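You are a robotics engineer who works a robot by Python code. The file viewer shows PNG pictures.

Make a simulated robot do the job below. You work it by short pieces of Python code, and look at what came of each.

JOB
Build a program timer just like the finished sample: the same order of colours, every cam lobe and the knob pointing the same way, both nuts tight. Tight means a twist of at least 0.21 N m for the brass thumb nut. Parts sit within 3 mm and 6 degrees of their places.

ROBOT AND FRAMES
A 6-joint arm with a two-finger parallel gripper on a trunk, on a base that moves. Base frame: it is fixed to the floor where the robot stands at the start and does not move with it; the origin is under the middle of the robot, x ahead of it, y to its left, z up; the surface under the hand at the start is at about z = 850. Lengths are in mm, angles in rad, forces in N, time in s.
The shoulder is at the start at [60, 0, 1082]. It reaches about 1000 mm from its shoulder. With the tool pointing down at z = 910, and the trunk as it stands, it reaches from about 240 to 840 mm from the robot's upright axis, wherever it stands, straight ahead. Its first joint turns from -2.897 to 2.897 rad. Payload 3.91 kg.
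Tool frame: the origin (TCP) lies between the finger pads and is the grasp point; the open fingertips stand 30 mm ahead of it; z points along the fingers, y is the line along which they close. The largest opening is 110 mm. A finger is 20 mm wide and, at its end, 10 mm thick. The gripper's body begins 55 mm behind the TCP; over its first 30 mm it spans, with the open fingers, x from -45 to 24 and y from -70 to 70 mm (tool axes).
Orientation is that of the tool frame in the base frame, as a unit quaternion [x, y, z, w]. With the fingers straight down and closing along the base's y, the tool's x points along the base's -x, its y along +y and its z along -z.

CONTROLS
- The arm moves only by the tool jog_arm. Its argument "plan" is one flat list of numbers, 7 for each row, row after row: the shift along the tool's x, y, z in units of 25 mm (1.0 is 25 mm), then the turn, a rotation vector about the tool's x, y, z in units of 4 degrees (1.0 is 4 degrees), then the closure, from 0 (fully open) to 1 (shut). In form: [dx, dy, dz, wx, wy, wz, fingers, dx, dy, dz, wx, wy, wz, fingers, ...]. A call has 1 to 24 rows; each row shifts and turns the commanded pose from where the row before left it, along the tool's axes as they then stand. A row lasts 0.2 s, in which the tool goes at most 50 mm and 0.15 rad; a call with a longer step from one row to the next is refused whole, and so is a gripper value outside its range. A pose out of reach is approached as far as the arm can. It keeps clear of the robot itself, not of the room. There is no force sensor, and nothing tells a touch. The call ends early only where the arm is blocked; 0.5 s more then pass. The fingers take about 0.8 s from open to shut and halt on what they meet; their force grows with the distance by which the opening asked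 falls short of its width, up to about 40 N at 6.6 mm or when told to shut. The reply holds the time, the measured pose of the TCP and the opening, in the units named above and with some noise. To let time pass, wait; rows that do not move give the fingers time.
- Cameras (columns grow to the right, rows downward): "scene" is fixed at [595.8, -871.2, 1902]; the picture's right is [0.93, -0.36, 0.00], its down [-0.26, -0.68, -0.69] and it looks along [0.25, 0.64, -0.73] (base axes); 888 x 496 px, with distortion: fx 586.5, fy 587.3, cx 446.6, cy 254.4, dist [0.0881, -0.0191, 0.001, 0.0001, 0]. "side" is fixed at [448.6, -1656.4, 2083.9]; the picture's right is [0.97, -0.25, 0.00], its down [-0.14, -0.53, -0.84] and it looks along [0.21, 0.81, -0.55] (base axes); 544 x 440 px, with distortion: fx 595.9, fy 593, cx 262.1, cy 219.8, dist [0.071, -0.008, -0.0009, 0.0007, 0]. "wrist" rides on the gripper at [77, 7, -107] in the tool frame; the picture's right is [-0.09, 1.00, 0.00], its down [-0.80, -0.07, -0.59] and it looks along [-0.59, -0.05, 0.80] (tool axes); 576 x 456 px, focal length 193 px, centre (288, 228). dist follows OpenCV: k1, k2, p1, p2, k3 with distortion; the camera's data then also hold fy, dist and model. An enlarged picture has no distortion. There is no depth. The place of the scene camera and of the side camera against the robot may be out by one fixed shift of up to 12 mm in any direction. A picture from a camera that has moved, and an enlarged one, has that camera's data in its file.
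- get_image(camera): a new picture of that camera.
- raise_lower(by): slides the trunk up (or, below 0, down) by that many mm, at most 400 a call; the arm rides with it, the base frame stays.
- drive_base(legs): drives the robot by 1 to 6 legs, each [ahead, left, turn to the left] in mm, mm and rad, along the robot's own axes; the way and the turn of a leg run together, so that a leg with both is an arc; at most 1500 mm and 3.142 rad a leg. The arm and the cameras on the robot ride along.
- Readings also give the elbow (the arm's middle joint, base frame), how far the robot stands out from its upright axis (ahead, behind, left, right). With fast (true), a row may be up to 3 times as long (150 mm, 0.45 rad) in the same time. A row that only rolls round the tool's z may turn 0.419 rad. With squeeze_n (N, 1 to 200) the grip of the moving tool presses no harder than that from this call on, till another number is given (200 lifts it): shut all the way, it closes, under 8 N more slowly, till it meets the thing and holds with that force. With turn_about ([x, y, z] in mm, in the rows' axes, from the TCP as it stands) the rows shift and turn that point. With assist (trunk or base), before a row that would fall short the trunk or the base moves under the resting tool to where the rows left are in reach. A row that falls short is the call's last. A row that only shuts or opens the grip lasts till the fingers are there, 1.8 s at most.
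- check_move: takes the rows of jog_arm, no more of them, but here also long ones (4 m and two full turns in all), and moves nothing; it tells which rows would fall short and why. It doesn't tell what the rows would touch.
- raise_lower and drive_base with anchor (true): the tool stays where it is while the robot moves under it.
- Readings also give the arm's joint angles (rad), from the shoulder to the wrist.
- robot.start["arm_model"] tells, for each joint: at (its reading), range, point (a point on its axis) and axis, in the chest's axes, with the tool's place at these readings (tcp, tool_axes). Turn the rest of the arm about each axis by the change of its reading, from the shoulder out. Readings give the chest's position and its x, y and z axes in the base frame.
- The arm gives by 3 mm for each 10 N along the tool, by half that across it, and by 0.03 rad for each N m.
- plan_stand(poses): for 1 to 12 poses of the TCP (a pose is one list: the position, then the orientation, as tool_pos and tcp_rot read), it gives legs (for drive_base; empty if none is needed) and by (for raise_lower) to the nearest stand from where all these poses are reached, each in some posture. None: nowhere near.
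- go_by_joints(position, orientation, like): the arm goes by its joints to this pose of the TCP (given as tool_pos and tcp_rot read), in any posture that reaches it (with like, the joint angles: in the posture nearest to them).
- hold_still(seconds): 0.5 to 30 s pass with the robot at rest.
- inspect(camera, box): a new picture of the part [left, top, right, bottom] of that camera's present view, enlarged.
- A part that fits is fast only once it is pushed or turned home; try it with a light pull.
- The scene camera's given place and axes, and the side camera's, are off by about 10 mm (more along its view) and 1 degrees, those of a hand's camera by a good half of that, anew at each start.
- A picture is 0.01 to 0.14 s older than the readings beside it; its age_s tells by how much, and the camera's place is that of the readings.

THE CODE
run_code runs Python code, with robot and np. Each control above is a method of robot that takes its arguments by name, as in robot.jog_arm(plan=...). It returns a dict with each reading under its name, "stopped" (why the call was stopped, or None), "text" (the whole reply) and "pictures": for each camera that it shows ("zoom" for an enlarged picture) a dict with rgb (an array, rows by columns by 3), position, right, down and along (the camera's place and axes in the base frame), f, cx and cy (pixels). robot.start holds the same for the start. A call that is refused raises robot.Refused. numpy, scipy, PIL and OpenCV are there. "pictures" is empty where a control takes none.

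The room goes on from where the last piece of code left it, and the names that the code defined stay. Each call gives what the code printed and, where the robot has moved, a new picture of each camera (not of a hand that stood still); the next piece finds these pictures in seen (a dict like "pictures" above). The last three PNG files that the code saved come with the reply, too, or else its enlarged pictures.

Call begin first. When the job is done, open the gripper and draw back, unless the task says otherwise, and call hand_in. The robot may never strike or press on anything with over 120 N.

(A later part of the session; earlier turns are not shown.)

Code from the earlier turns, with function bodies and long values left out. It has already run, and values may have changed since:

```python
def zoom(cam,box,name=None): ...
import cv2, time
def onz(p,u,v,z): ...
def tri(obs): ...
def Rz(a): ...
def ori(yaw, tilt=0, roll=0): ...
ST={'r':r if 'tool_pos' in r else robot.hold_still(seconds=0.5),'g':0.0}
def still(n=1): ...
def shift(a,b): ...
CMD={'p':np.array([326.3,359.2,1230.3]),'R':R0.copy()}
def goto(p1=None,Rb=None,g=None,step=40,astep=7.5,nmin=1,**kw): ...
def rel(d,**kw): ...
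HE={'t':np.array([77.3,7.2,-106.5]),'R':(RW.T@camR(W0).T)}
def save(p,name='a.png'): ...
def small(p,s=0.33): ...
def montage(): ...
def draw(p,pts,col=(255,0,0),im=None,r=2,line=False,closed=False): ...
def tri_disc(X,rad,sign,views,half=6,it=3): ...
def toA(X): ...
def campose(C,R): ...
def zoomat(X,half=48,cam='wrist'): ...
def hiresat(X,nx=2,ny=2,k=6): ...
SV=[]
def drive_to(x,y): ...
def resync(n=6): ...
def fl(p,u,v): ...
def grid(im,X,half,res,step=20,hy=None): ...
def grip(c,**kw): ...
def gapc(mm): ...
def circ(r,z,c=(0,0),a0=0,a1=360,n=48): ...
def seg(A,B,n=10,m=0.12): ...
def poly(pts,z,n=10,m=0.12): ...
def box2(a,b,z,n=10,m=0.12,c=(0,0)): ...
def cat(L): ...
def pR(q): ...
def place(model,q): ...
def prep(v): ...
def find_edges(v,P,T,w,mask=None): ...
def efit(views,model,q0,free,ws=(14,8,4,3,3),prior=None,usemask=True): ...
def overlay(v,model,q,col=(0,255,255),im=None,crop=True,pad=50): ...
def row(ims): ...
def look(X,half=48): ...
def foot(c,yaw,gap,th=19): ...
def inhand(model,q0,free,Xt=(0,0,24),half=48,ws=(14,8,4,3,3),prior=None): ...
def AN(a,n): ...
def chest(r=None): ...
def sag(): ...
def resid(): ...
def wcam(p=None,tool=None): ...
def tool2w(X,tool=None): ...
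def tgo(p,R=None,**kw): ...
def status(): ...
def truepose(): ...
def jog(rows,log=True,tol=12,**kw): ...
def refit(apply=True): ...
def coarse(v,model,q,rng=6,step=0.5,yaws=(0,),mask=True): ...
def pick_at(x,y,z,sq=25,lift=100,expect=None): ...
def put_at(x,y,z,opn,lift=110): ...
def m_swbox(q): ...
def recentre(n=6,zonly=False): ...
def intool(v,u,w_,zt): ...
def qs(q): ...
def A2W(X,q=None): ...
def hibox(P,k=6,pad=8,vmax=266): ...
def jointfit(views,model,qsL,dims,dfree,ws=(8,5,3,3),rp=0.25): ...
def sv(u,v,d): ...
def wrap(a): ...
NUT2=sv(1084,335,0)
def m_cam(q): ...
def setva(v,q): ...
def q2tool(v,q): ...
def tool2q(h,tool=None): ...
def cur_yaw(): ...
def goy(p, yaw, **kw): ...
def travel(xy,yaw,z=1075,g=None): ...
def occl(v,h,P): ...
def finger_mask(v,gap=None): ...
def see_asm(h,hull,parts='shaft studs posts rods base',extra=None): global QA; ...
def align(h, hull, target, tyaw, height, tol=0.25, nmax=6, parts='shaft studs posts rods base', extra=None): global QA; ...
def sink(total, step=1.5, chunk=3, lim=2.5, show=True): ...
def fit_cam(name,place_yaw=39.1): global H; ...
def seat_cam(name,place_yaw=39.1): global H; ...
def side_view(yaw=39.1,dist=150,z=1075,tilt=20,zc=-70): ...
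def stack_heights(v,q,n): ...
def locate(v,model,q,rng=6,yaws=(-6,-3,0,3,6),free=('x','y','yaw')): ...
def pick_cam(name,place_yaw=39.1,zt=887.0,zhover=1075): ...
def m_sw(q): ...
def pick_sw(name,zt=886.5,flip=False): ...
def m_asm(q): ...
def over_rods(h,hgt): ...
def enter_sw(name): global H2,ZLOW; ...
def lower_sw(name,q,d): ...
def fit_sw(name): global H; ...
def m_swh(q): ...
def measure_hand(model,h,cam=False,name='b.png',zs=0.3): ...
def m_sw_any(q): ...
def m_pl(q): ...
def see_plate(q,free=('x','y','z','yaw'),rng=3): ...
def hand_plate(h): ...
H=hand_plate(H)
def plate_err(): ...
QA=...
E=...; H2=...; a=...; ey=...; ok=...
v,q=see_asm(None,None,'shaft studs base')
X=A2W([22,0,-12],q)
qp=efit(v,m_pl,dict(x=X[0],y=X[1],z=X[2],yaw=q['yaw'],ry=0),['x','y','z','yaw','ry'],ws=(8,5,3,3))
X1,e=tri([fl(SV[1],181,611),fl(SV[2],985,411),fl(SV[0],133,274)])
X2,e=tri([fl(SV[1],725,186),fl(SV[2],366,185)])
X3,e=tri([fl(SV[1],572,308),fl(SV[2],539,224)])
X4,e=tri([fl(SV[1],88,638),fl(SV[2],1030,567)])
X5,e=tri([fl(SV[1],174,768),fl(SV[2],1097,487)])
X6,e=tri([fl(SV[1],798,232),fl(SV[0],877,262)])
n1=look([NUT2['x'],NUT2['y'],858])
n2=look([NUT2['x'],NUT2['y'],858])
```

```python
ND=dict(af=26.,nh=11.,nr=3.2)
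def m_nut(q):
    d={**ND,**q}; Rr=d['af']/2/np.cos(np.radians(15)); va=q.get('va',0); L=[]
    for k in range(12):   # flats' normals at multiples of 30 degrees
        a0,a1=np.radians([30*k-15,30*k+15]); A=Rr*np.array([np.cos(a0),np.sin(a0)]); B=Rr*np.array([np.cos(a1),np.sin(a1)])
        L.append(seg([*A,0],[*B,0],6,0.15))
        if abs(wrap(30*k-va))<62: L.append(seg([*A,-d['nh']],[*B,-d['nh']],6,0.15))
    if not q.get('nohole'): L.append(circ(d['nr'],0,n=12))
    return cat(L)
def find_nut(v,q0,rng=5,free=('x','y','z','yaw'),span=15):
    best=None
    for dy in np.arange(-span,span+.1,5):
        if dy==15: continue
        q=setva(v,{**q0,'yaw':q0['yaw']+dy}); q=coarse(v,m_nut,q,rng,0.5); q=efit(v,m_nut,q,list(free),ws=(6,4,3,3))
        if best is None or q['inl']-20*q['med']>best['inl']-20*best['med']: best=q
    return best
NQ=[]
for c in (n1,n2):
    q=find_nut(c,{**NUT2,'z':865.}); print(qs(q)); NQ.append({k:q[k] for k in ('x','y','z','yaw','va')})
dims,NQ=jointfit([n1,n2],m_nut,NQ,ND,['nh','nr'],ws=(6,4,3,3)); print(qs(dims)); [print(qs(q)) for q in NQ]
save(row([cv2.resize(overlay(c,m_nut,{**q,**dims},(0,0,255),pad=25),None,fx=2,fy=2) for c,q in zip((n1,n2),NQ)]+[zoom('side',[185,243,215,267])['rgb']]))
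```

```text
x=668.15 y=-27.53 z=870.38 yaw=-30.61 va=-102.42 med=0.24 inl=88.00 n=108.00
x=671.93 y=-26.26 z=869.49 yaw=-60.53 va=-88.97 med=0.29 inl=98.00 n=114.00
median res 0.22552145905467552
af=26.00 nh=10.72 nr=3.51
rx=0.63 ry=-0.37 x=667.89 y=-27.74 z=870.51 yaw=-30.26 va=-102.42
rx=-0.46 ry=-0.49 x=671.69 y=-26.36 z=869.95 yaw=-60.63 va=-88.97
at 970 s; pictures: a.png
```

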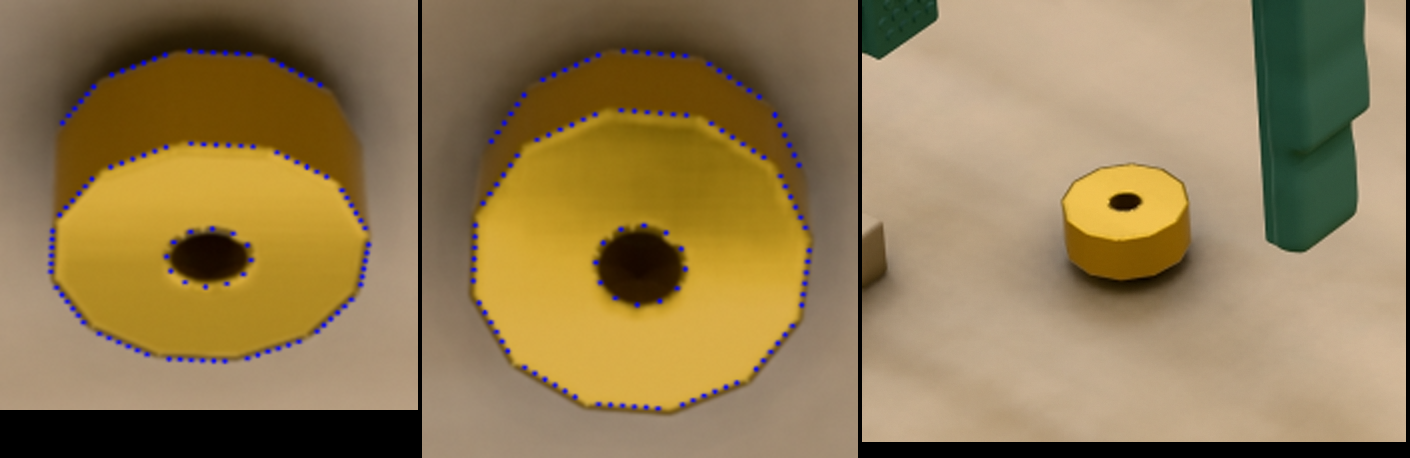

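```python
PO=dict(px=21.2,py=-0.14,pz=-11.1,pa=0.05)
_m_asm2=m_asm
def m_asm(q):
    parts=q.get('parts','shaft studs posts rods base')
    P,T=_m_asm2(q)
    if 'plate' in parts:
        d={**PO,**q}; Pp,Tp=m_pl({}); Pp,Tp=Pp[:128],Tp[:128]; R=Rz(d['pa']); P=np.vstack([P,Pp@R.T+[d['px'],d['py'],d['pz']]]); T=np.vstack([T,Tp@R.T])
    return P,T
PP='shaft studs base plate'
travel(A2W([22,0,0]),39,1085); goto(A2W([22,0,62]),step=10); RV=[];RQ=[]
def roll_to(yaw,g=None,rate=20,dz=0):
    y0=cur_yaw(); y0=y0+360 if y0<-125 else y0; d=yaw-y0; n=max(1,int(np.ceil(abs(d)/rate)))
    return jog([[0,0,-dz/25/n,0,0,-d/n/4,ST['g'] if g is None else g]]*n,log=False)
for yaw in (-70,-10,50,110,170,230):
    roll_to(yaw); still(); v,q=see_asm(None,None,PP); RV.append(v); RQ.append({k:q[k] for k in ('x','y','z','yaw','rx','ry','parts')}); print(yaw,qs(q),ST['r']['joint angles'])
dims,RQ=jointfit(RV,m_asm,RQ,PO,list(PO),ws=(4,3,3)); print(dims); PO.update(dims)
A=[];b=[]
for v,q in zip(RV,RQ):
    c=A2W([22,0,0],q); tR=v['tool'][1]; print(c,qs(q)); A+= [[1,0,tR[0,0],tR[0,1]],[0,1,tR[1,0],tR[1,1]]]; b+=list(c[:2])
sol=np.linalg.lstsq(np.array(A),np.array(b),rcond=None); print(sol[0],np.array(A)@sol[0]-b)
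save(overlay(RV[1],m_asm,RQ[1],(255,0,0),pad=15)[::2,::2])
```

```text
-70 x=318.28 y=388.96 z=1017.77 yaw=-50.89 rx=-0.28 ry=0.24 med=0.16 inl=241.00 n=284.00 [-1.503, 0.569, 0.0, 1.403, -0.005, 1.169, 2.733]
-10 x=317.72 y=389.36 z=1017.76 yaw=-50.83 rx=-0.45 ry=0.06 med=0.17 inl=225.00 n=284.00 [-1.501, 0.567, 0.0, 1.405, -0.007, 1.164, 1.686]
50 x=318.42 y=389.88 z=1018.17 yaw=-50.97 rx=0.14 ry=-0.14 med=0.15 inl=204.00 n=284.00 [-1.499, 0.571, 0.0, 1.4, 0.003, 1.171, 0.63]
110 x=317.38 y=389.61 z=1018.67 yaw=-50.72 rx=0.16 ry=0.07 med=0.15 inl=241.00 n=284.00 [-1.499, 0.572, 0.0, 1.4, 0.0, 1.169, -0.41]
170 x=317.25 y=389.62 z=1018.13 yaw=-50.87 rx=0.14 ry=0.48 med=0.20 inl=230.00 n=284.00 [-1.503, 0.571, 0.0, 1.4, -0.003, 1.175, -1.456]
230 x=317.60 y=388.29 z=1018.50 yaw=-50.73 rx=-0.04 ry=0.25 med=0.19 inl=206.00 n=284.00 [-1.501, 0.571, 0.0, 1.401, -0.003, 1.168, -2.503]
median res 0.1411605850240795
{'px': np.float64(21.17893863395152), 'py': np.float64(-0.17080935311467446), 'pz': np.float64(-11.110220149134392), 'pa': np.float64(0.09096347545930383)}
[ 332.19  371.9  1017.69] rx=-0.29 ry=0.25 x=318.32 y=388.97 z=1017.78 yaw=-50.91
[ 331.64  372.31 1017.74] rx=-0.46 ry=0.06 x=317.75 y=389.37 z=1017.76 yaw=-50.86
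[ 332.31  372.8  1018.23] rx=0.13 ry=-0.14 x=318.47 y=389.90 z=1018.18 yaw=-51.00
[ 331.34  372.58 1018.65] rx=0.15 ry=0.07 x=317.42 y=389.62 z=1018.68 yaw=-50.75
[ 331.17  372.56 1017.95] rx=0.13 ry=0.48 x=317.29 y=389.63 z=1018.14 yaw=-50.90
[ 331.56  371.26 1018.41] rx=-0.05 ry=0.26 x=317.64 y=388.30 z=1018.51 yaw=-50.75
[331.7  372.23  -0.52   0.14] [-0.18 -0.1   0.59 -0.03 -0.38 -0.08  0.06  0.09  0.   -0.37 -0.09  0.49]
at 987 s; pictures: scene, wrist, side, a.png
```

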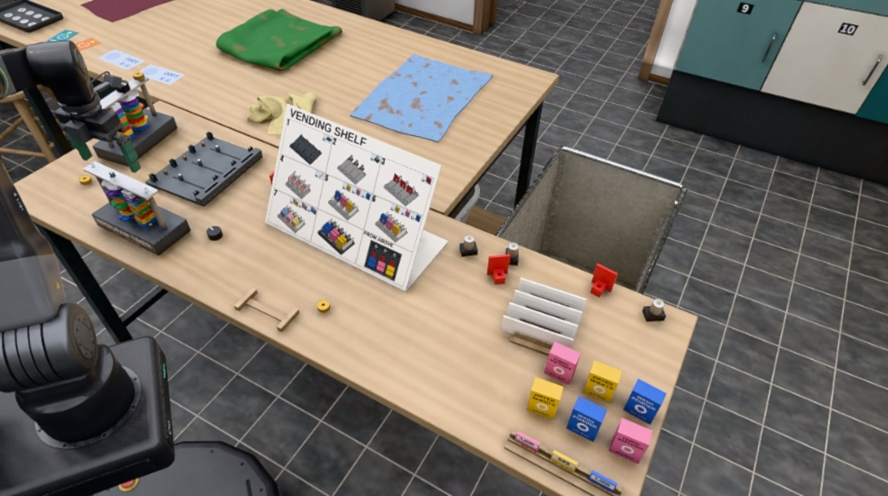

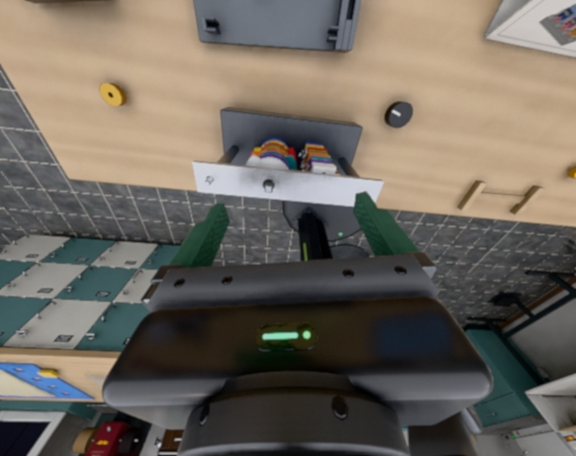

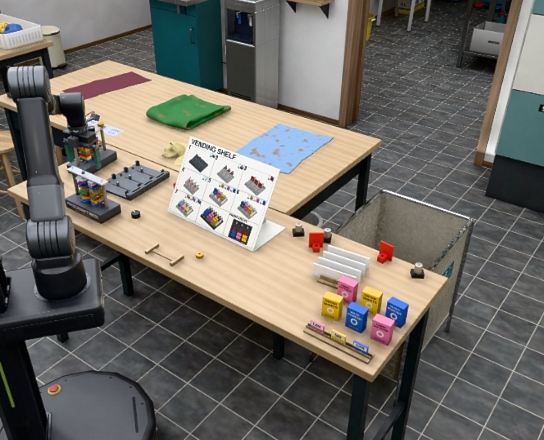

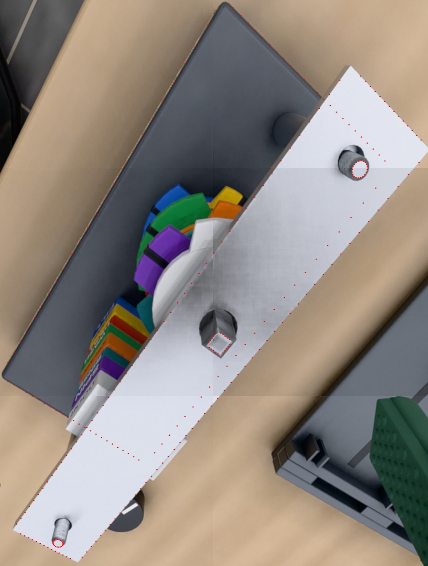

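```python
HE['t']=HE['t']+[0.52,-0.2,0]
ND.update(af=26.75,nh=11.,nr=3.6)
def near30(a,ref): return ref+((a-ref+15)%30-15)
def pick_nut(q0,ztop=865.,yaw0=129,yaw1=39):
    travel([q0['x'],q0['y']],yaw0,1085,g=gapc(42)); goto([q0['x'],q0['y'],910]); still()
    c=look([q0['x'],q0['y'],860]); q=find_nut(c,{**q0,'z':ztop},free=('x','y','z','yaw')); print('hover',qs(q))
    assert q['inl']>65 and abs(q['z']-ztop)<5
    q=efit(c,m_nut,coarse(c,m_nut,{**q,'z':ztop},3,.25),['x','y','yaw'],ws=(5,3,3))
    goto([q['x'],q['y'],885],ori(near30(q['yaw'],yaw0)),step=6); still()
    c=look([q['x'],q['y'],860]); q=find_nut(c,q,3,span=0); h=q2tool(c,q); print('at',qs(q),h['p'],resid()[0])
    assert np.abs(h['p'][:2]).max()<4
    print(grip(1,squeeze_n=12)); grip(gapc(36)); roll_to(cur_yaw()+yaw1-yaw0); print(grip(1,squeeze_n=25)); still()
    rel([0,0,12],step=6); rel([0,0,40]); still()
    h=dict(p=np.array([0,0,h['p'][2]]),R=CMD['R'].T@Rz(cur_yaw())); return h
h=pick_nut(dict(x=669.,y=-28.,yaw=0))
v=look(tool2w(h['p'])[0]); q=setva(v,tool2q(h)); q=coarse(v,m_nut,q,2,.25); qa=efit(v,m_nut,q,['x','y','z','yaw'],ws=(5,3,3)); print(qs(qa),q2tool(v,qa)['p'])
qb=efit(v,m_nut,{**q,'x':CMD['p'][0],'y':CMD['p'][1],'z':qa['z']+(q2tool(v,qa)['p'][0])*-1.6,'af':26.75},['z','yaw','af'],ws=(6,4,3,3)); print(qs(qb),q2tool(v,qb)['p'])
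save(row([overlay(v,m_nut,qa,(0,0,255)),overlay(v,m_nut,qb,(0,0,255))]))
```

```text
hover x=670.99 y=-23.43 yaw=-0.53 z=864.71 va=-44.86 med=0.44 inl=87.00 n=108.00
at x=671.34 y=-23.22 yaw=-0.69 z=864.84 va=-63.86 med=0.46 inl=85.00 n=108.00 [-0.18 -0.44 20.16] [-0.05  0.39  0.5 ]
27.6
27.0
x=671.51 y=-23.25 z=917.02 yaw=29.23 ry=0.00 rx=0.00 va=176.14 med=0.42 inl=71.00 n=108.00 [-0.57  0.07 19.98]
x=671.05 y=-23.59 z=917.93 yaw=29.47 ry=0.00 rx=0.00 va=176.14 af=26.53 med=0.42 inl=67.00 n=108.00 [-0.   -0.   19.07]
at 1003 s; pictures: scene, wrist, side, a.png
```

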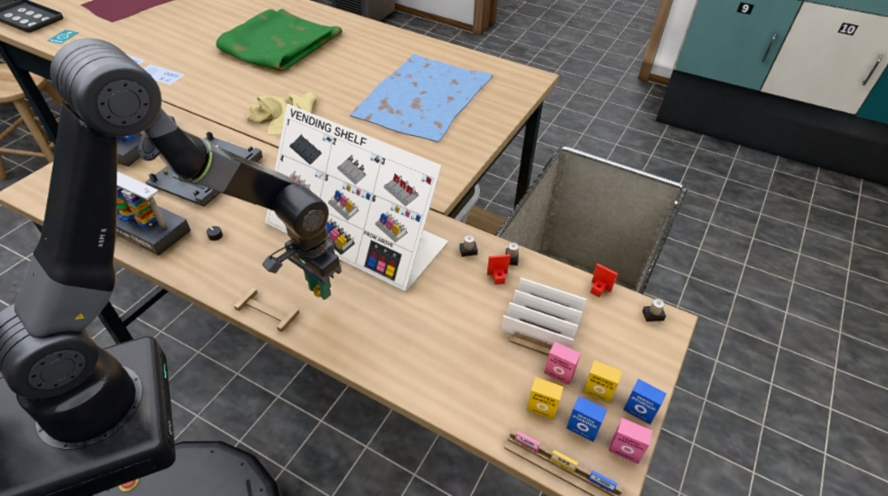

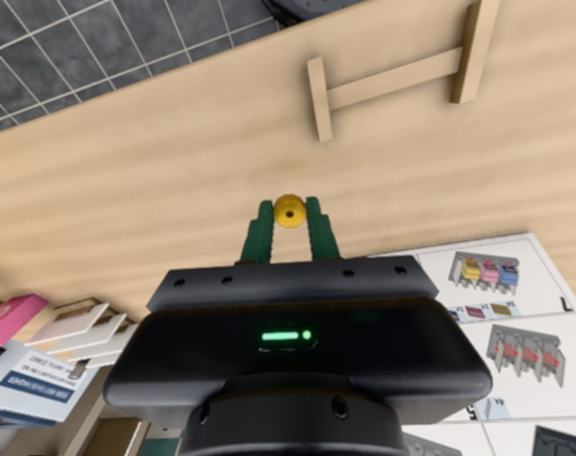

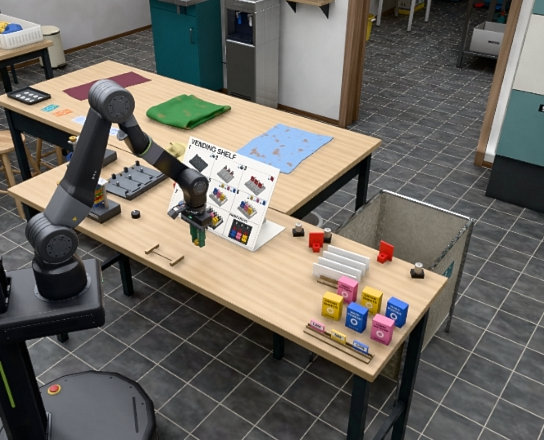

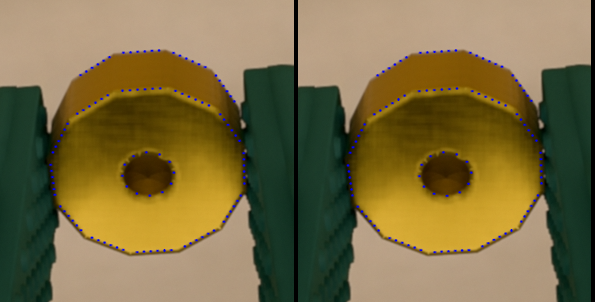

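```python
ND.update(af=26.6); NH=15.7
H=dict(p=np.array([-0.15,0,19.35]),R=h['R'])
NUTHULL=np.vstack([circ(14.5,z,n=16)[0] for z in (0,-16)])
def stud_err(xa,h=None,hull=None):
    # stud top in the tool frame, true hand yaw in the assembly frame
    global QA
    v,q=see_asm(h,hull,PP); QA={k:q[k] for k in ('x','y','z','yaw')}; tp,tR=v['tool']; S=A2W([xa,0,0],q)
    return v,q,tR.T@(S-tp),S-tp
T=A2W([104,0,NH+3+H['p'][2]]); travel(T,219,1085); goto(T,step=10)
v,q,e=align(H,NUTHULL,(104,0,0),None,NH+2,tol=0.4,nmax=6,parts=PP)
for k in range(7):
    rel([0,0,-1],log=False); still(); v,q,s,sw=stud_err(104,H,NUTHULL); print(k,round(CMD['p'][2],1),'stud in tool',s,'entered',round(H['p'][2]+NH-s[2],2),'res',resid()[0],q['inl'])
    if k==0: e0=H['p'][2]+NH-s[2]
    if e0+k-(H['p'][2]+NH-s[2])>1.8: break
Hn=measure_hand(m_nut,H,cam=True,zs=3)
save(row([Hn['im'],zoom('scene',[120,160,180,210])['rgb'][:,150:750]]))
```

```text
align 0 err [ 1.66 -1.03 -0.5 ] yaw 0 | asm [ 318.54  388.21 1018.44  -50.99   -0.38   -0.  ] 172 0.33
align 1 err [-0.47 -0.13 -0.24] yaw 0 | asm [ 318.18  388.18 1018.73  -50.98    0.19    0.01] 158 0.39
align 2 err [-0.48 -0.16 -0.28] yaw 0 | asm [ 317.79  388.05 1018.7   -50.98    0.19    0.01] 159 0.39
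align 3 err [-0.48 -0.15 -0.27] yaw 0 | asm [ 317.41  387.93 1018.69  -50.98    0.19    0.01] 158 0.38
align 4 err [ 0.33  0.68 -0.57] yaw 0 | asm [ 317.86  388.65 1018.38  -50.99    0.19    0.  ] 192 0.24
align 5 err [-0.15  1.01  0.11] yaw 0 | asm [ 317.65  389.52 1019.04  -50.99    0.19   -0.01] 191 0.18
0 1055.0 stud in tool [ 0.39  0.99 36.  ] entered -0.95 res [-0.81 -0.27 -1.6 ] 160
1 1054.0 stud in tool [-0.39  1.41 34.68] entered 0.37 res [-1.31  1.43 -1.8 ] 189
2 1053.0 stud in tool [-0.61  0.9  33.98] entered 1.07 res [-0.01  1.13 -2.9 ] 187
3 1052.0 stud in tool [-0.42  0.76 32.72] entered 2.33 res [-0.01  1.23 -2.6 ] 188
4 1051.0 stud in tool [-0.13  0.73 32.52] entered 2.53 res [-0.21  1.03 -1.8 ] 189
5 1050.0 stud in tool [ 0.22  0.63 30.84] entered 4.21 res [-1.11 -0.17 -1.9 ] 171
6 1049.0 stud in tool [ 0.23  0.68 30.3 ] entered 4.75 res [-1.11 -0.17 -1.4 ] 188
hand [ 0.4   0.05 18.55] free [ 0.4   0.05 18.56] -0.21 yaw=-141.20 ry=-0.19 rx=-0.12 med=0.22 inl=81.00 n=108.00 gap 27.0
at 1026 s; pictures: scene, wrist, side, a.png
```

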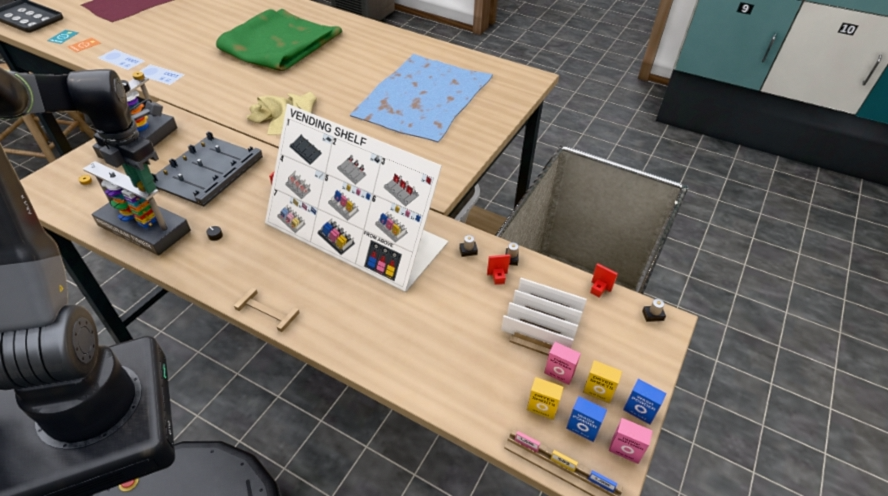

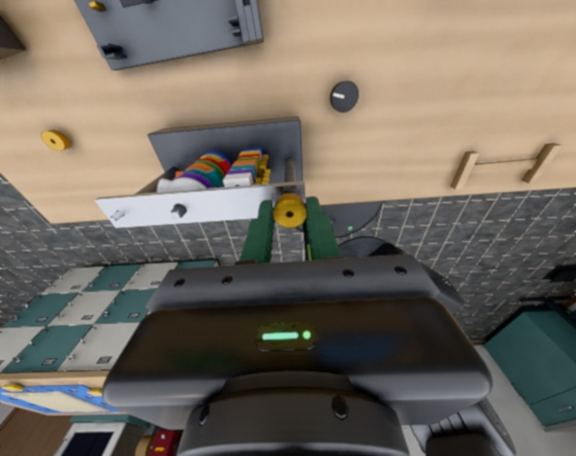

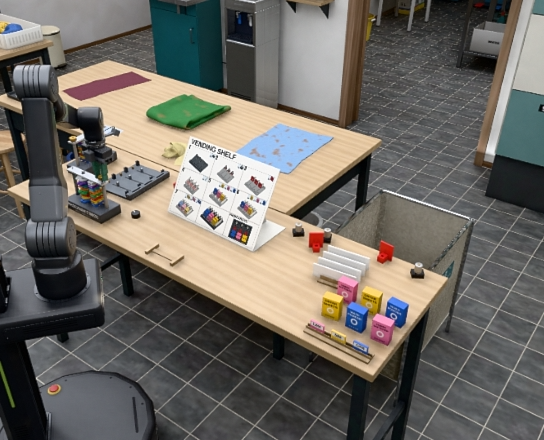

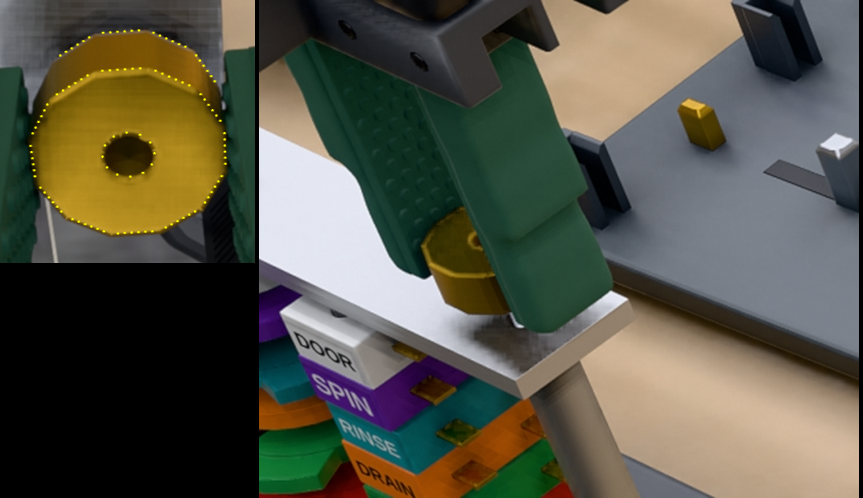

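```python
rel(CMD['R']@[0.2,0.5,0])
e0=4.75
for k in range(1,6):
    rel([0,0,-1],log=False); still(); v,q,s,sw=stud_err(104,H,NUTHULL); en_=H['p'][2]+NH-s[2]; print(k,round(CMD['p'][2],1),'stud in tool',s,'entered',round(en_,2),'res',resid()[0],q['inl'])
    if e0+k-en_>1.5: break
Hn=measure_hand(m_nut,H,cam=True,zs=3)
save(row([Hn['im'],zoom('scene',[120,160,180,210])['rgb'][:,150:750]]))
```

```text
1 1048.0 stud in tool [ 0.02  0.61 28.98] entered 6.07 res [-2.28  1.   -2.8 ] 188
2 1047.0 stud in tool [-0.19  0.13 28.27] entered 6.78 res [-0.78  0.4  -2.2 ] 183
3 1046.0 stud in tool [-0.16  0.08 27.59] entered 7.46 res [-0.58 -0.4  -2.5 ] 184
4 1045.0 stud in tool [ 0.3  -0.09 26.28] entered 8.77 res [-0.88  1.   -1.6 ] 170
5 1044.0 stud in tool [ 0.28  0.07 26.22] entered 8.83 res [-0.88  1.1  -0.6 ] 180
hand [ 0.26  0.05 18.78] free [ 0.28  0.06 18.74] 0.33 yaw=-141.44 ry=0.30 rx=0.10 med=0.18 inl=80.00 n=108.00 gap 27.0
at 1031 s; pictures: scene, wrist, side, a.png
```

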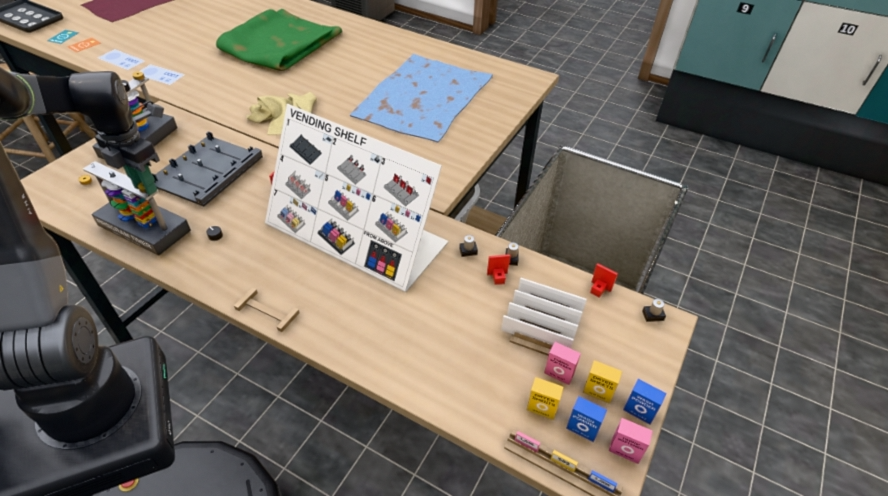

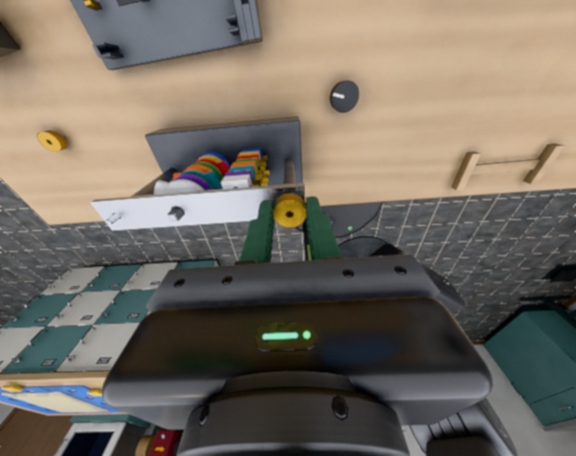

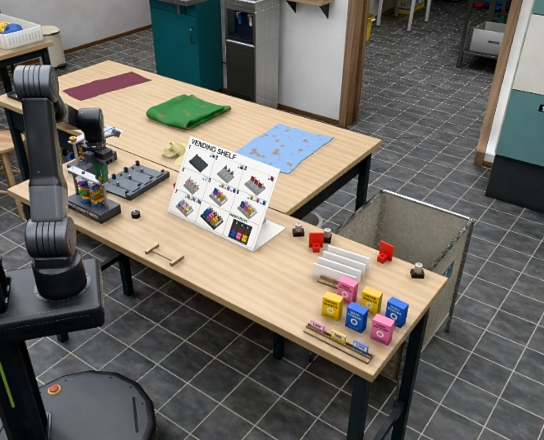

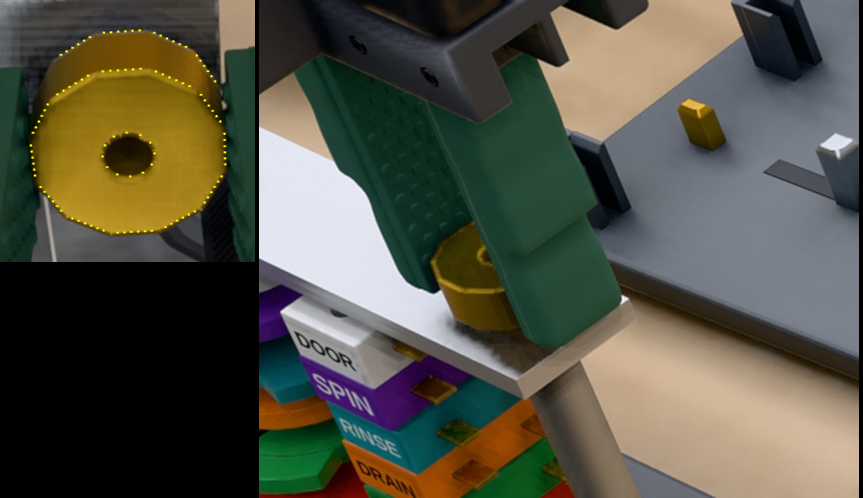

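```python
def nut_state(xa,held=True):
    still(); v,q,s,sw=stud_err(xa,H if held else None,NUTHULL if held else None)
    c=look(tool2w([0,0,s[2]-5])[0]); S=A2W([xa,0,0],q)
    n=find_nut(c,dict(x=S[0],y=S[1],z=CMD['p'][2]-H['p'][2],yaw=cur_yaw()),rng=1,free=('x','y','z','yaw'),span=10 if held else 15)
    hz=q2tool(c,n)['p']
    print(f"yaw {cur_yaw()%360:6.1f} cmdz {CMD['p'][2]:.1f} stud {s} lag {-50.9-q['yaw']:.2f} nut-in-hand {hz} rot {(n['yaw']-cur_yaw()+15)%30-15:.1f} top-above-stud {s[2]-hz[2]:.2f} gap {ST['r']['finger_gap']} res {resid()[1][2]:.2f} inl {q['inl']} {n['inl']}")
    return c,n,q,s
base0=zoom('scene',[85,195,200,260])
for yaw in (189,129,69,9,-51,-81):
    roll_to(yaw,rate=10,dz=-(1/12 if yaw in (189,-81) else 1/6)); c,n,q,s=nut_state(104)
print('base shift',shift(base0,zoom('scene',[85,195,200,260])))
save(row([overlay(c,m_nut,n,(0,0,255)),zoom('scene',[120,160,180,210])['rgb'][:,150:750]]))
```

```text
yaw  189.0 cmdz 1043.9 stud [ 0.46  0.09 25.79] lag 0.01 nut-in-hand [ 0.34 -0.07 18.64] rot 0.1 top-above-stud 7.15 gap 27.0 res -0.05 inl 138 79
yaw  129.0 cmdz 1043.7 stud [-0.22 -0.03 26.39] lag 0.06 nut-in-hand [ 1.47  0.12 16.4 ] rot 0.0 top-above-stud 9.99 gap 27.0 res -0.08 inl 69 79
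yaw   69.0 cmdz 1043.6 stud [ 0.09  0.24 25.59] lag 0.03 nut-in-hand [ 0.36  0.13 18.57] rot 0.0 top-above-stud 7.01 gap 27.0 res -0.19 inl 141 79
yaw    9.0 cmdz 1043.4 stud [ 0.07  0.21 25.87] lag 0.06 nut-in-hand [ 0.39  0.15 18.57] rot 0.1 top-above-stud 7.30 gap 27.0 res -0.05 inl 178 71
yaw  309.0 cmdz 1043.2 stud [ 1.06  0.1  25.19] lag -0.34 nut-in-hand [ 0.28  0.04 18.8 ] rot -0.0 top-above-stud 6.39 gap 27.0 res -0.59 inl 127 81
yaw  279.0 cmdz 1043.2 stud [ 0.3  -0.1  25.65] lag -0.21 nut-in-hand [ 0.32  0.02 18.71] rot 0.2 top-above-stud 6.94 gap 27.0 res -0.24 inl 111 82
base shift [-0.06  0.02]
at 1042 s; pictures: scene, wrist, side, a.png
```

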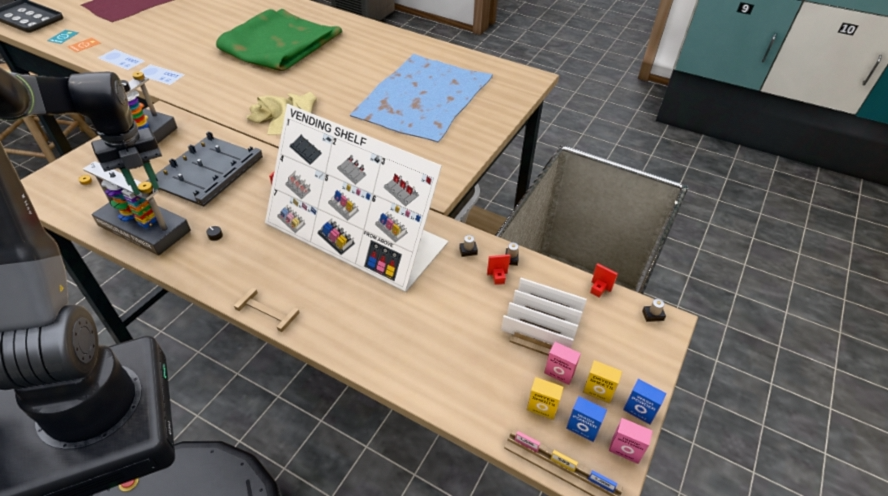

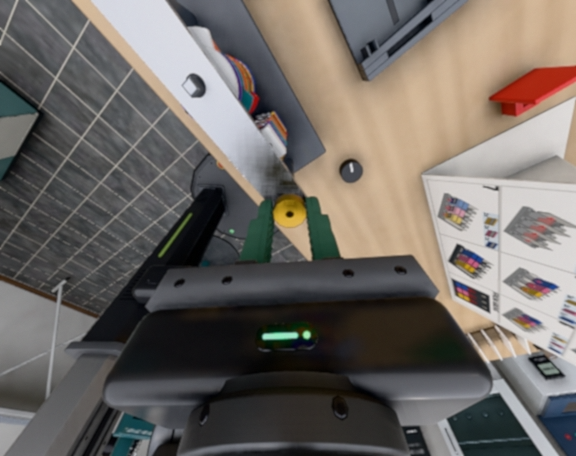

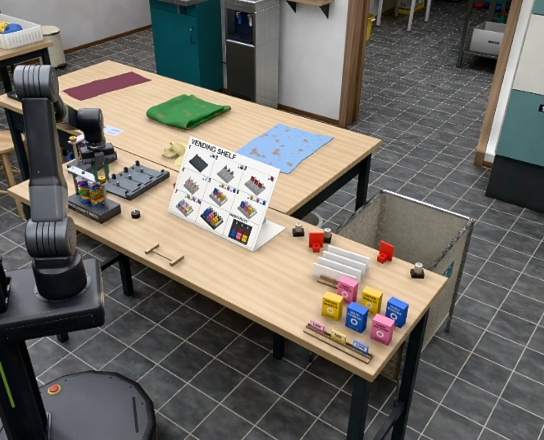

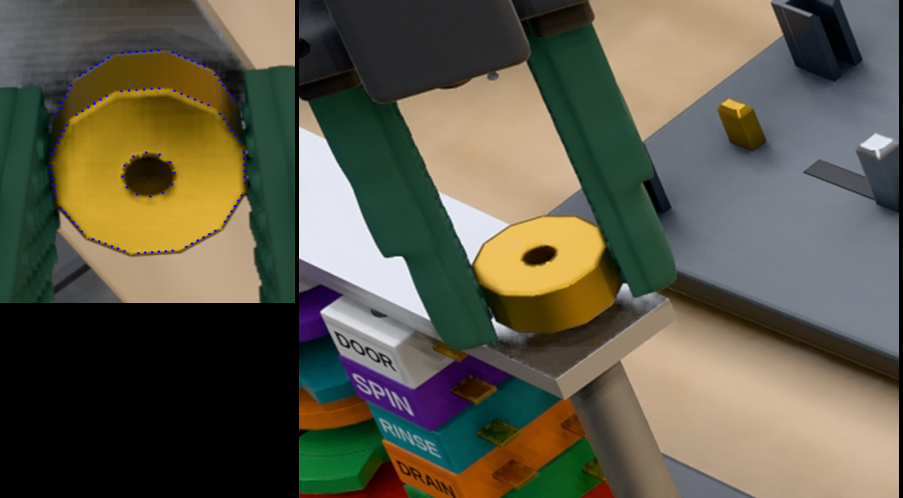

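```python
def regrip(yaw,sq,dz=0):
    grip(gapc(37)); roll_to(yaw,rate=22,dz=dz); g=grip(1,squeeze_n=sq); still(); return g
def quick():
    c=look(tool2w([0,0,22])[0]); P=tool2w(H['p'])[0]
    n=find_nut(c,dict(x=P[0],y=P[1],z=P[2],yaw=cur_yaw()),rng=1,free=('x','y','z','yaw'),span=15); hz=q2tool(c,n)['p']; rot=(n['yaw']-cur_yaw()+15)%30-15
    return rot,hz,c,n
def rundown(y0,y1,step=20):
    y=y0
    while y>y1+1e-6:
        d=min(step,y-y1); y-=d; roll_to(y,rate=7,dz=-d/360); still(); rot,hz,c,n=quick()
        print(f"  yaw {y:.0f} rot {rot:.1f} z {hz[2]:.1f} gap {ST['r']['finger_gap']} res {resid()[1][2]:.2f}",end=';')
        if abs(rot)>2.5: print(); return True
    print(); return False
print(regrip(219,10,dz=0.3)); nut_state(104)
seated=rundown(219,-81); print(seated); c,n,q,s=nut_state(104)
save(row([overlay(c,m_nut,n,(0,0,255)),zoom('scene',[120,160,180,210])['rgb'][:,150:750]]))
```

```text
26.8
yaw  219.0 cmdz 1043.5 stud [-0.63  0.06 25.47] lag -0.14 nut-in-hand [-0.57  0.08 18.82] rot 0.1 top-above-stud 6.65 gap 26.8 res -0.36 inl 179 81
  yaw 199 rot 5.4 z 18.3 gap 26.0 res -0.11;
True
yaw  199.0 cmdz 1043.4 stud [-0.29  0.01 25.04] lag 0.00 nut-in-hand [-0.13  0.05 18.29] rot 5.4 top-above-stud 6.75 gap 26.0 res -0.11 inl 148 79
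at 1051 s; pictures: scene, wrist, side, a.png
```

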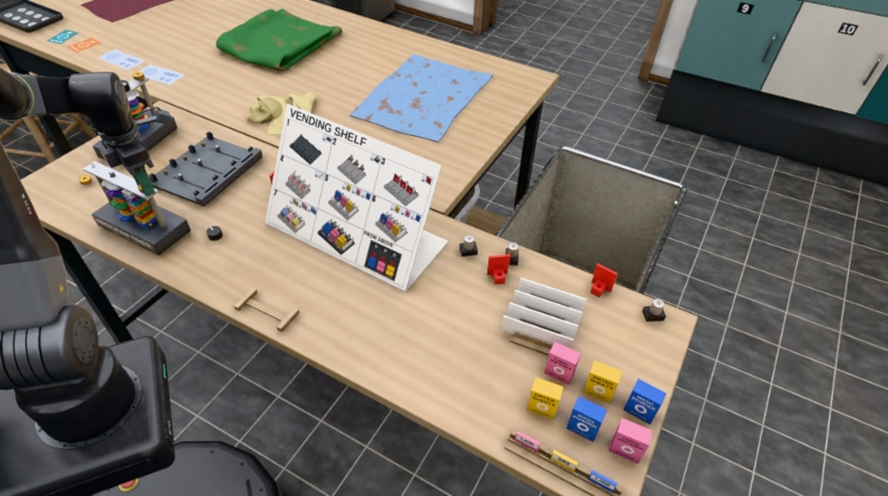

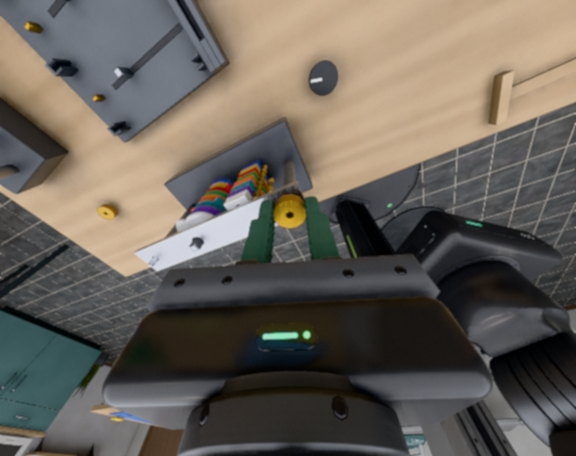

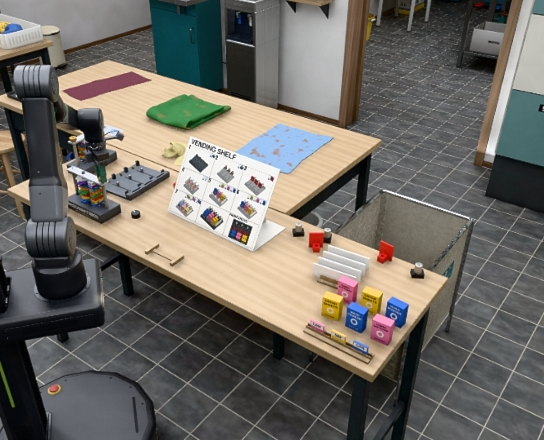

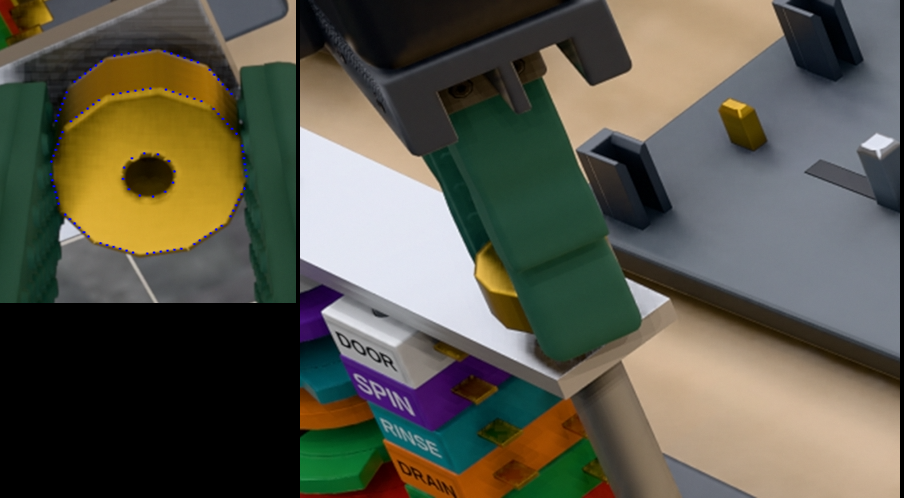

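```python
for y in (189,179,169,159):
    roll_to(y,rate=5,dz=-10/360); c,n,q,s=nut_state(104)
save(row([overlay(c,m_nut,n,(0,0,255)),zoom('scene',[120,160,180,210])['rgb'][:,150:750]]))
```

```text
yaw  189.0 cmdz 1043.4 stud [-0.92 -1.14 25.03] lag -0.09 nut-in-hand [ 0.08  0.04 18.15] rot 7.5 top-above-stud 6.88 gap 25.6 res -0.17 inl 133 75
yaw  179.0 cmdz 1043.4 stud [ 0.23 -0.19 23.73] lag 0.15 nut-in-hand [ 0.11  0.06 18.14] rot 7.6 top-above-stud 5.59 gap 25.6 res -0.03 inl 90 73
yaw  169.0 cmdz 1043.3 stud [ 0.21 -0.07 23.68] lag -0.15 nut-in-hand [ 0.13  0.08 18.19] rot 7.8 top-above-stud 5.49 gap 25.6 res -0.36 inl 77 74
yaw  159.0 cmdz 1043.3 stud [-1.36 -0.31 26.1 ] lag 0.13 nut-in-hand [ 1.52  0.17 15.56] rot 8.4 top-above-stud 10.54 gap 25.6 res 0.02 inl 71 69
at 1056 s; pictures: scene, wrist, side, a.png
```

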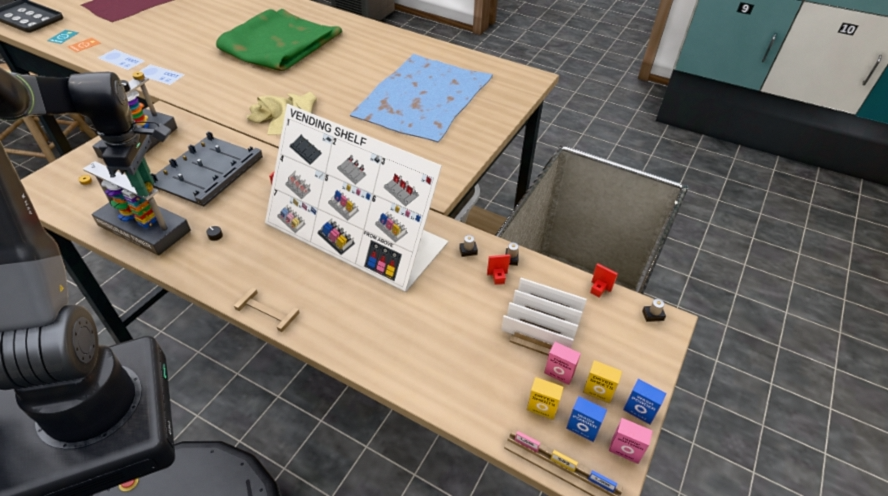

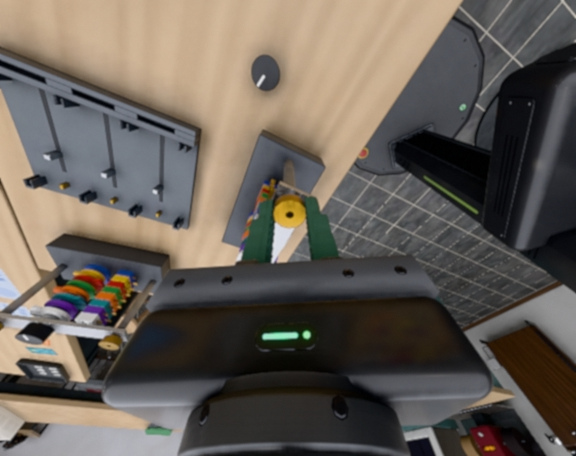

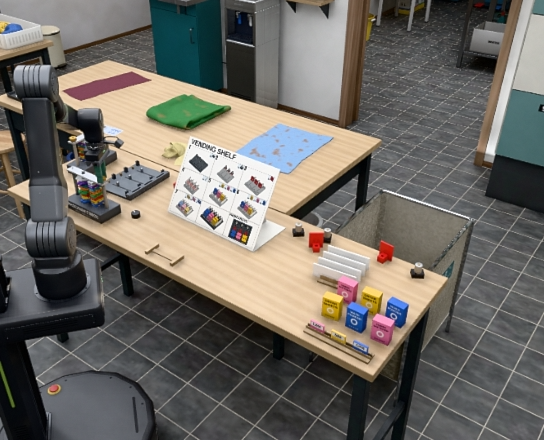

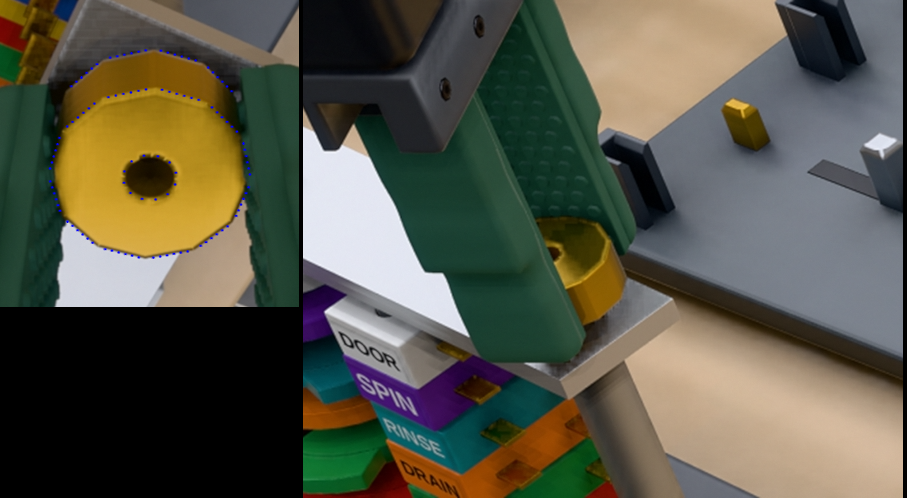

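```python
def rundown(y1,step=20,thr=4):
    y=cur_yaw(); y=y+360 if y<-125 else y; r0=quick()[0]; tot=0; out=[]
    while y>y1+1e-6:
        d=min(step,y-y1); y-=d; roll_to(y,rate=7,dz=-d/360); still(); rot,hz,c,n=quick()
        dr=(rot-r0+5)%30-5; r0=rot; tot+=dr; out.append(f"{y:.0f}: {dr:.1f} g{ST['r']['finger_gap']} r{resid()[1][2]:.2f}")
        if dr>thr and (len(out)>2 or dr>9): print(' | '.join(out)); return True
    print(' | '.join(out)); return False
seated=rundown(-81); print(seated); c,n,q,s=nut_state(104)
save(row([overlay(c,m_nut,n,(0,0,255)),zoom('scene',[120,160,180,210])['rgb'][:,150:750]]))
```

```text
139: -0.5 g25.6 r0.04 | 119: -0.1 g25.6 r-0.34 | 99: 0.8 g25.6 r-0.33 | 79: -0.2 g25.6 r-0.03 | 59: -0.2 g25.6 r-0.18 | 39: -0.2 g25.6 r-0.21 | 19: 0.3 g25.6 r-0.11 | -1: -0.3 g25.6 r-0.15 | -21: 0.2 g25.6 r-0.32 | -41: 0.3 g25.6 r-0.22 | -61: -0.4 g25.6 r-0.18 | -81: 0.1 g25.6 r-0.49
False
yaw  279.0 cmdz 1042.6 stud [ 0.15 -0.12 24.82] lag -0.24 nut-in-hand [ 0.2   0.05 18.6 ] rot 8.1 top-above-stud 6.22 gap 25.6 res -0.49 inl 110 75
at 1074 s; pictures: scene, wrist, side, a.png
```

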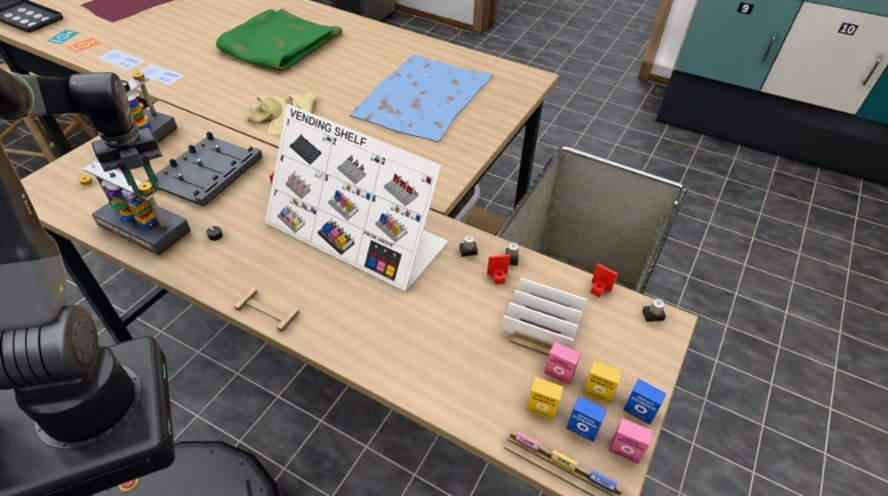

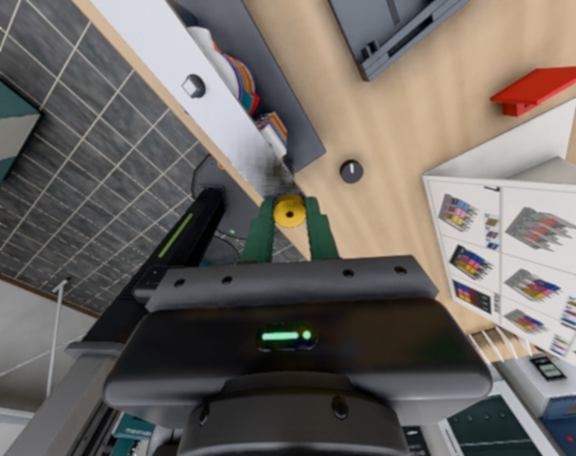

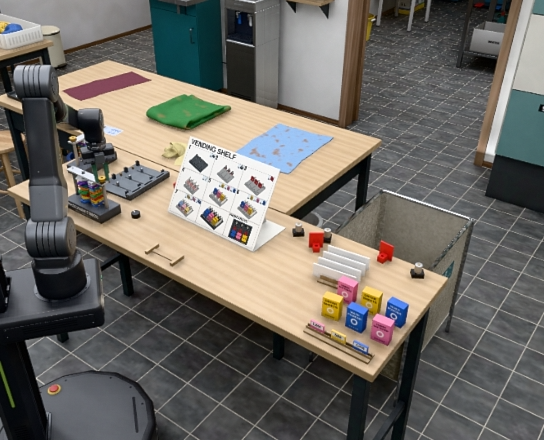

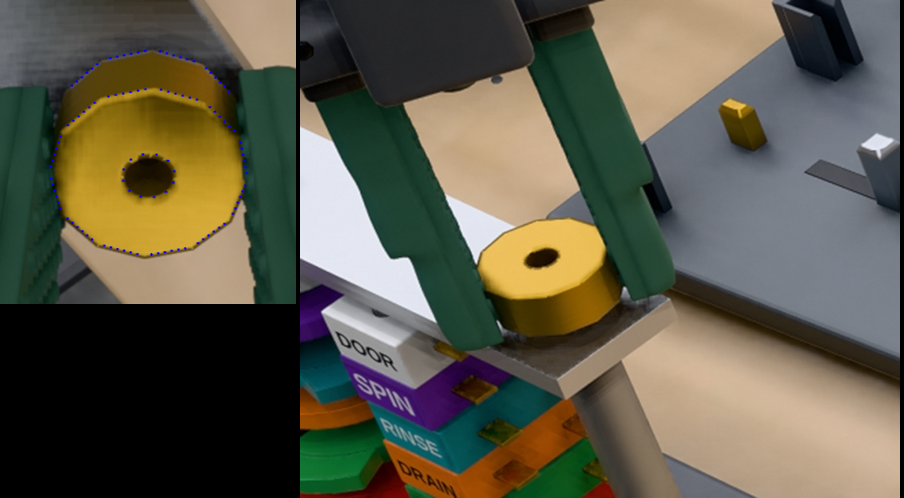

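```python
print(regrip(219,10,dz=0.2)); nut_state(104)
seated=rundown(-81); print(seated); c,n,q,s=nut_state(104)
if not seated:
    print(regrip(219,10,dz=0.2)); nut_state(104)
    seated=rundown(-81); print(seated); c,n,q,s=nut_state(104)
print('base shift',shift(base0,zoom('scene',[85,195,200,260])))
save(row([overlay(c,m_nut,n,(0,0,255)),zoom('scene',[120,160,180,210])['rgb'][:,150:750]]))
```

```text
27.4
yaw  219.0 cmdz 1042.8 stud [ 0.15  0.06 25.59] lag -0.01 nut-in-hand [ 0.28  0.08 19.67] rot 7.7 top-above-stud 5.92 gap 27.4 res -0.21 inl 184 87
199: -0.1 g27.4 r-0.36 | 179: 0.0 g27.4 r-0.15 | 159: 0.0 g27.4 r-0.20 | 139: -0.1 g27.4 r-0.11 | 119: 0.0 g27.4 r-0.34 | 99: -0.0 g27.4 r-0.08 | 79: -0.3 g27.4 r-0.03 | 59: -0.1 g27.4 r-0.33 | 39: -0.2 g27.4 r-0.21 | 19: 0.3 g27.4 r-0.24 | -1: -0.5 g27.4 r-0.03 | -21: -0.2 g27.4 r-0.56 | -41: -0.2 g27.4 r-0.33 | -61: 0.8 g27.4 r-0.34 | -81: -0.2 g27.4 r-0.40
False
yaw  279.0 cmdz 1042.0 stud [ 0.72 -0.32 24.8 ] lag -0.31 nut-in-hand [ 0.11  0.04 20.11] rot 7.1 top-above-stud 4.68 gap 27.4 res -0.40 inl 106 78
27.3
yaw  219.0 cmdz 1042.2 stud [ 0.69  0.01 25.99] lag -0.10 nut-in-hand [ 0.81  0.05 20.9 ] rot 6.7 top-above-stud 5.09 gap 27.2 res -0.10 inl 181 86
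199: 0.9 g27.2 r-0.70 | 179: 0.9 g27.3 r-0.15 | 159: -0.3 g27.3 r-0.43 | 139: 0.4 g27.3 r-0.22 | 119: 0.2 g27.3 r-0.34 | 99: -0.1 g27.3 r-0.56 | 79: 0.1 g27.3 r-0.36 | 59: 0.1 g27.3 r-0.59 | 39: 1.2 g27.2 r-0.57 | 19: 0.6 g27.2 r-0.36 | -1: 0.8 g26.9 r-0.38 | -21: 1.0 g26.9 r-0.20 | -41: 9.7 g25.8 r-0.73
True
yaw  319.0 cmdz 1041.5 stud [ 0.97  0.23 24.72] lag -0.57 nut-in-hand [ 1.49  0.15 18.24] rot -7.9 top-above-stud 6.49 gap 25.8 res -0.69 inl 124 71
base shift [-0.11 -0.06]
at 1128 s; pictures: scene, wrist, side, a.png
```

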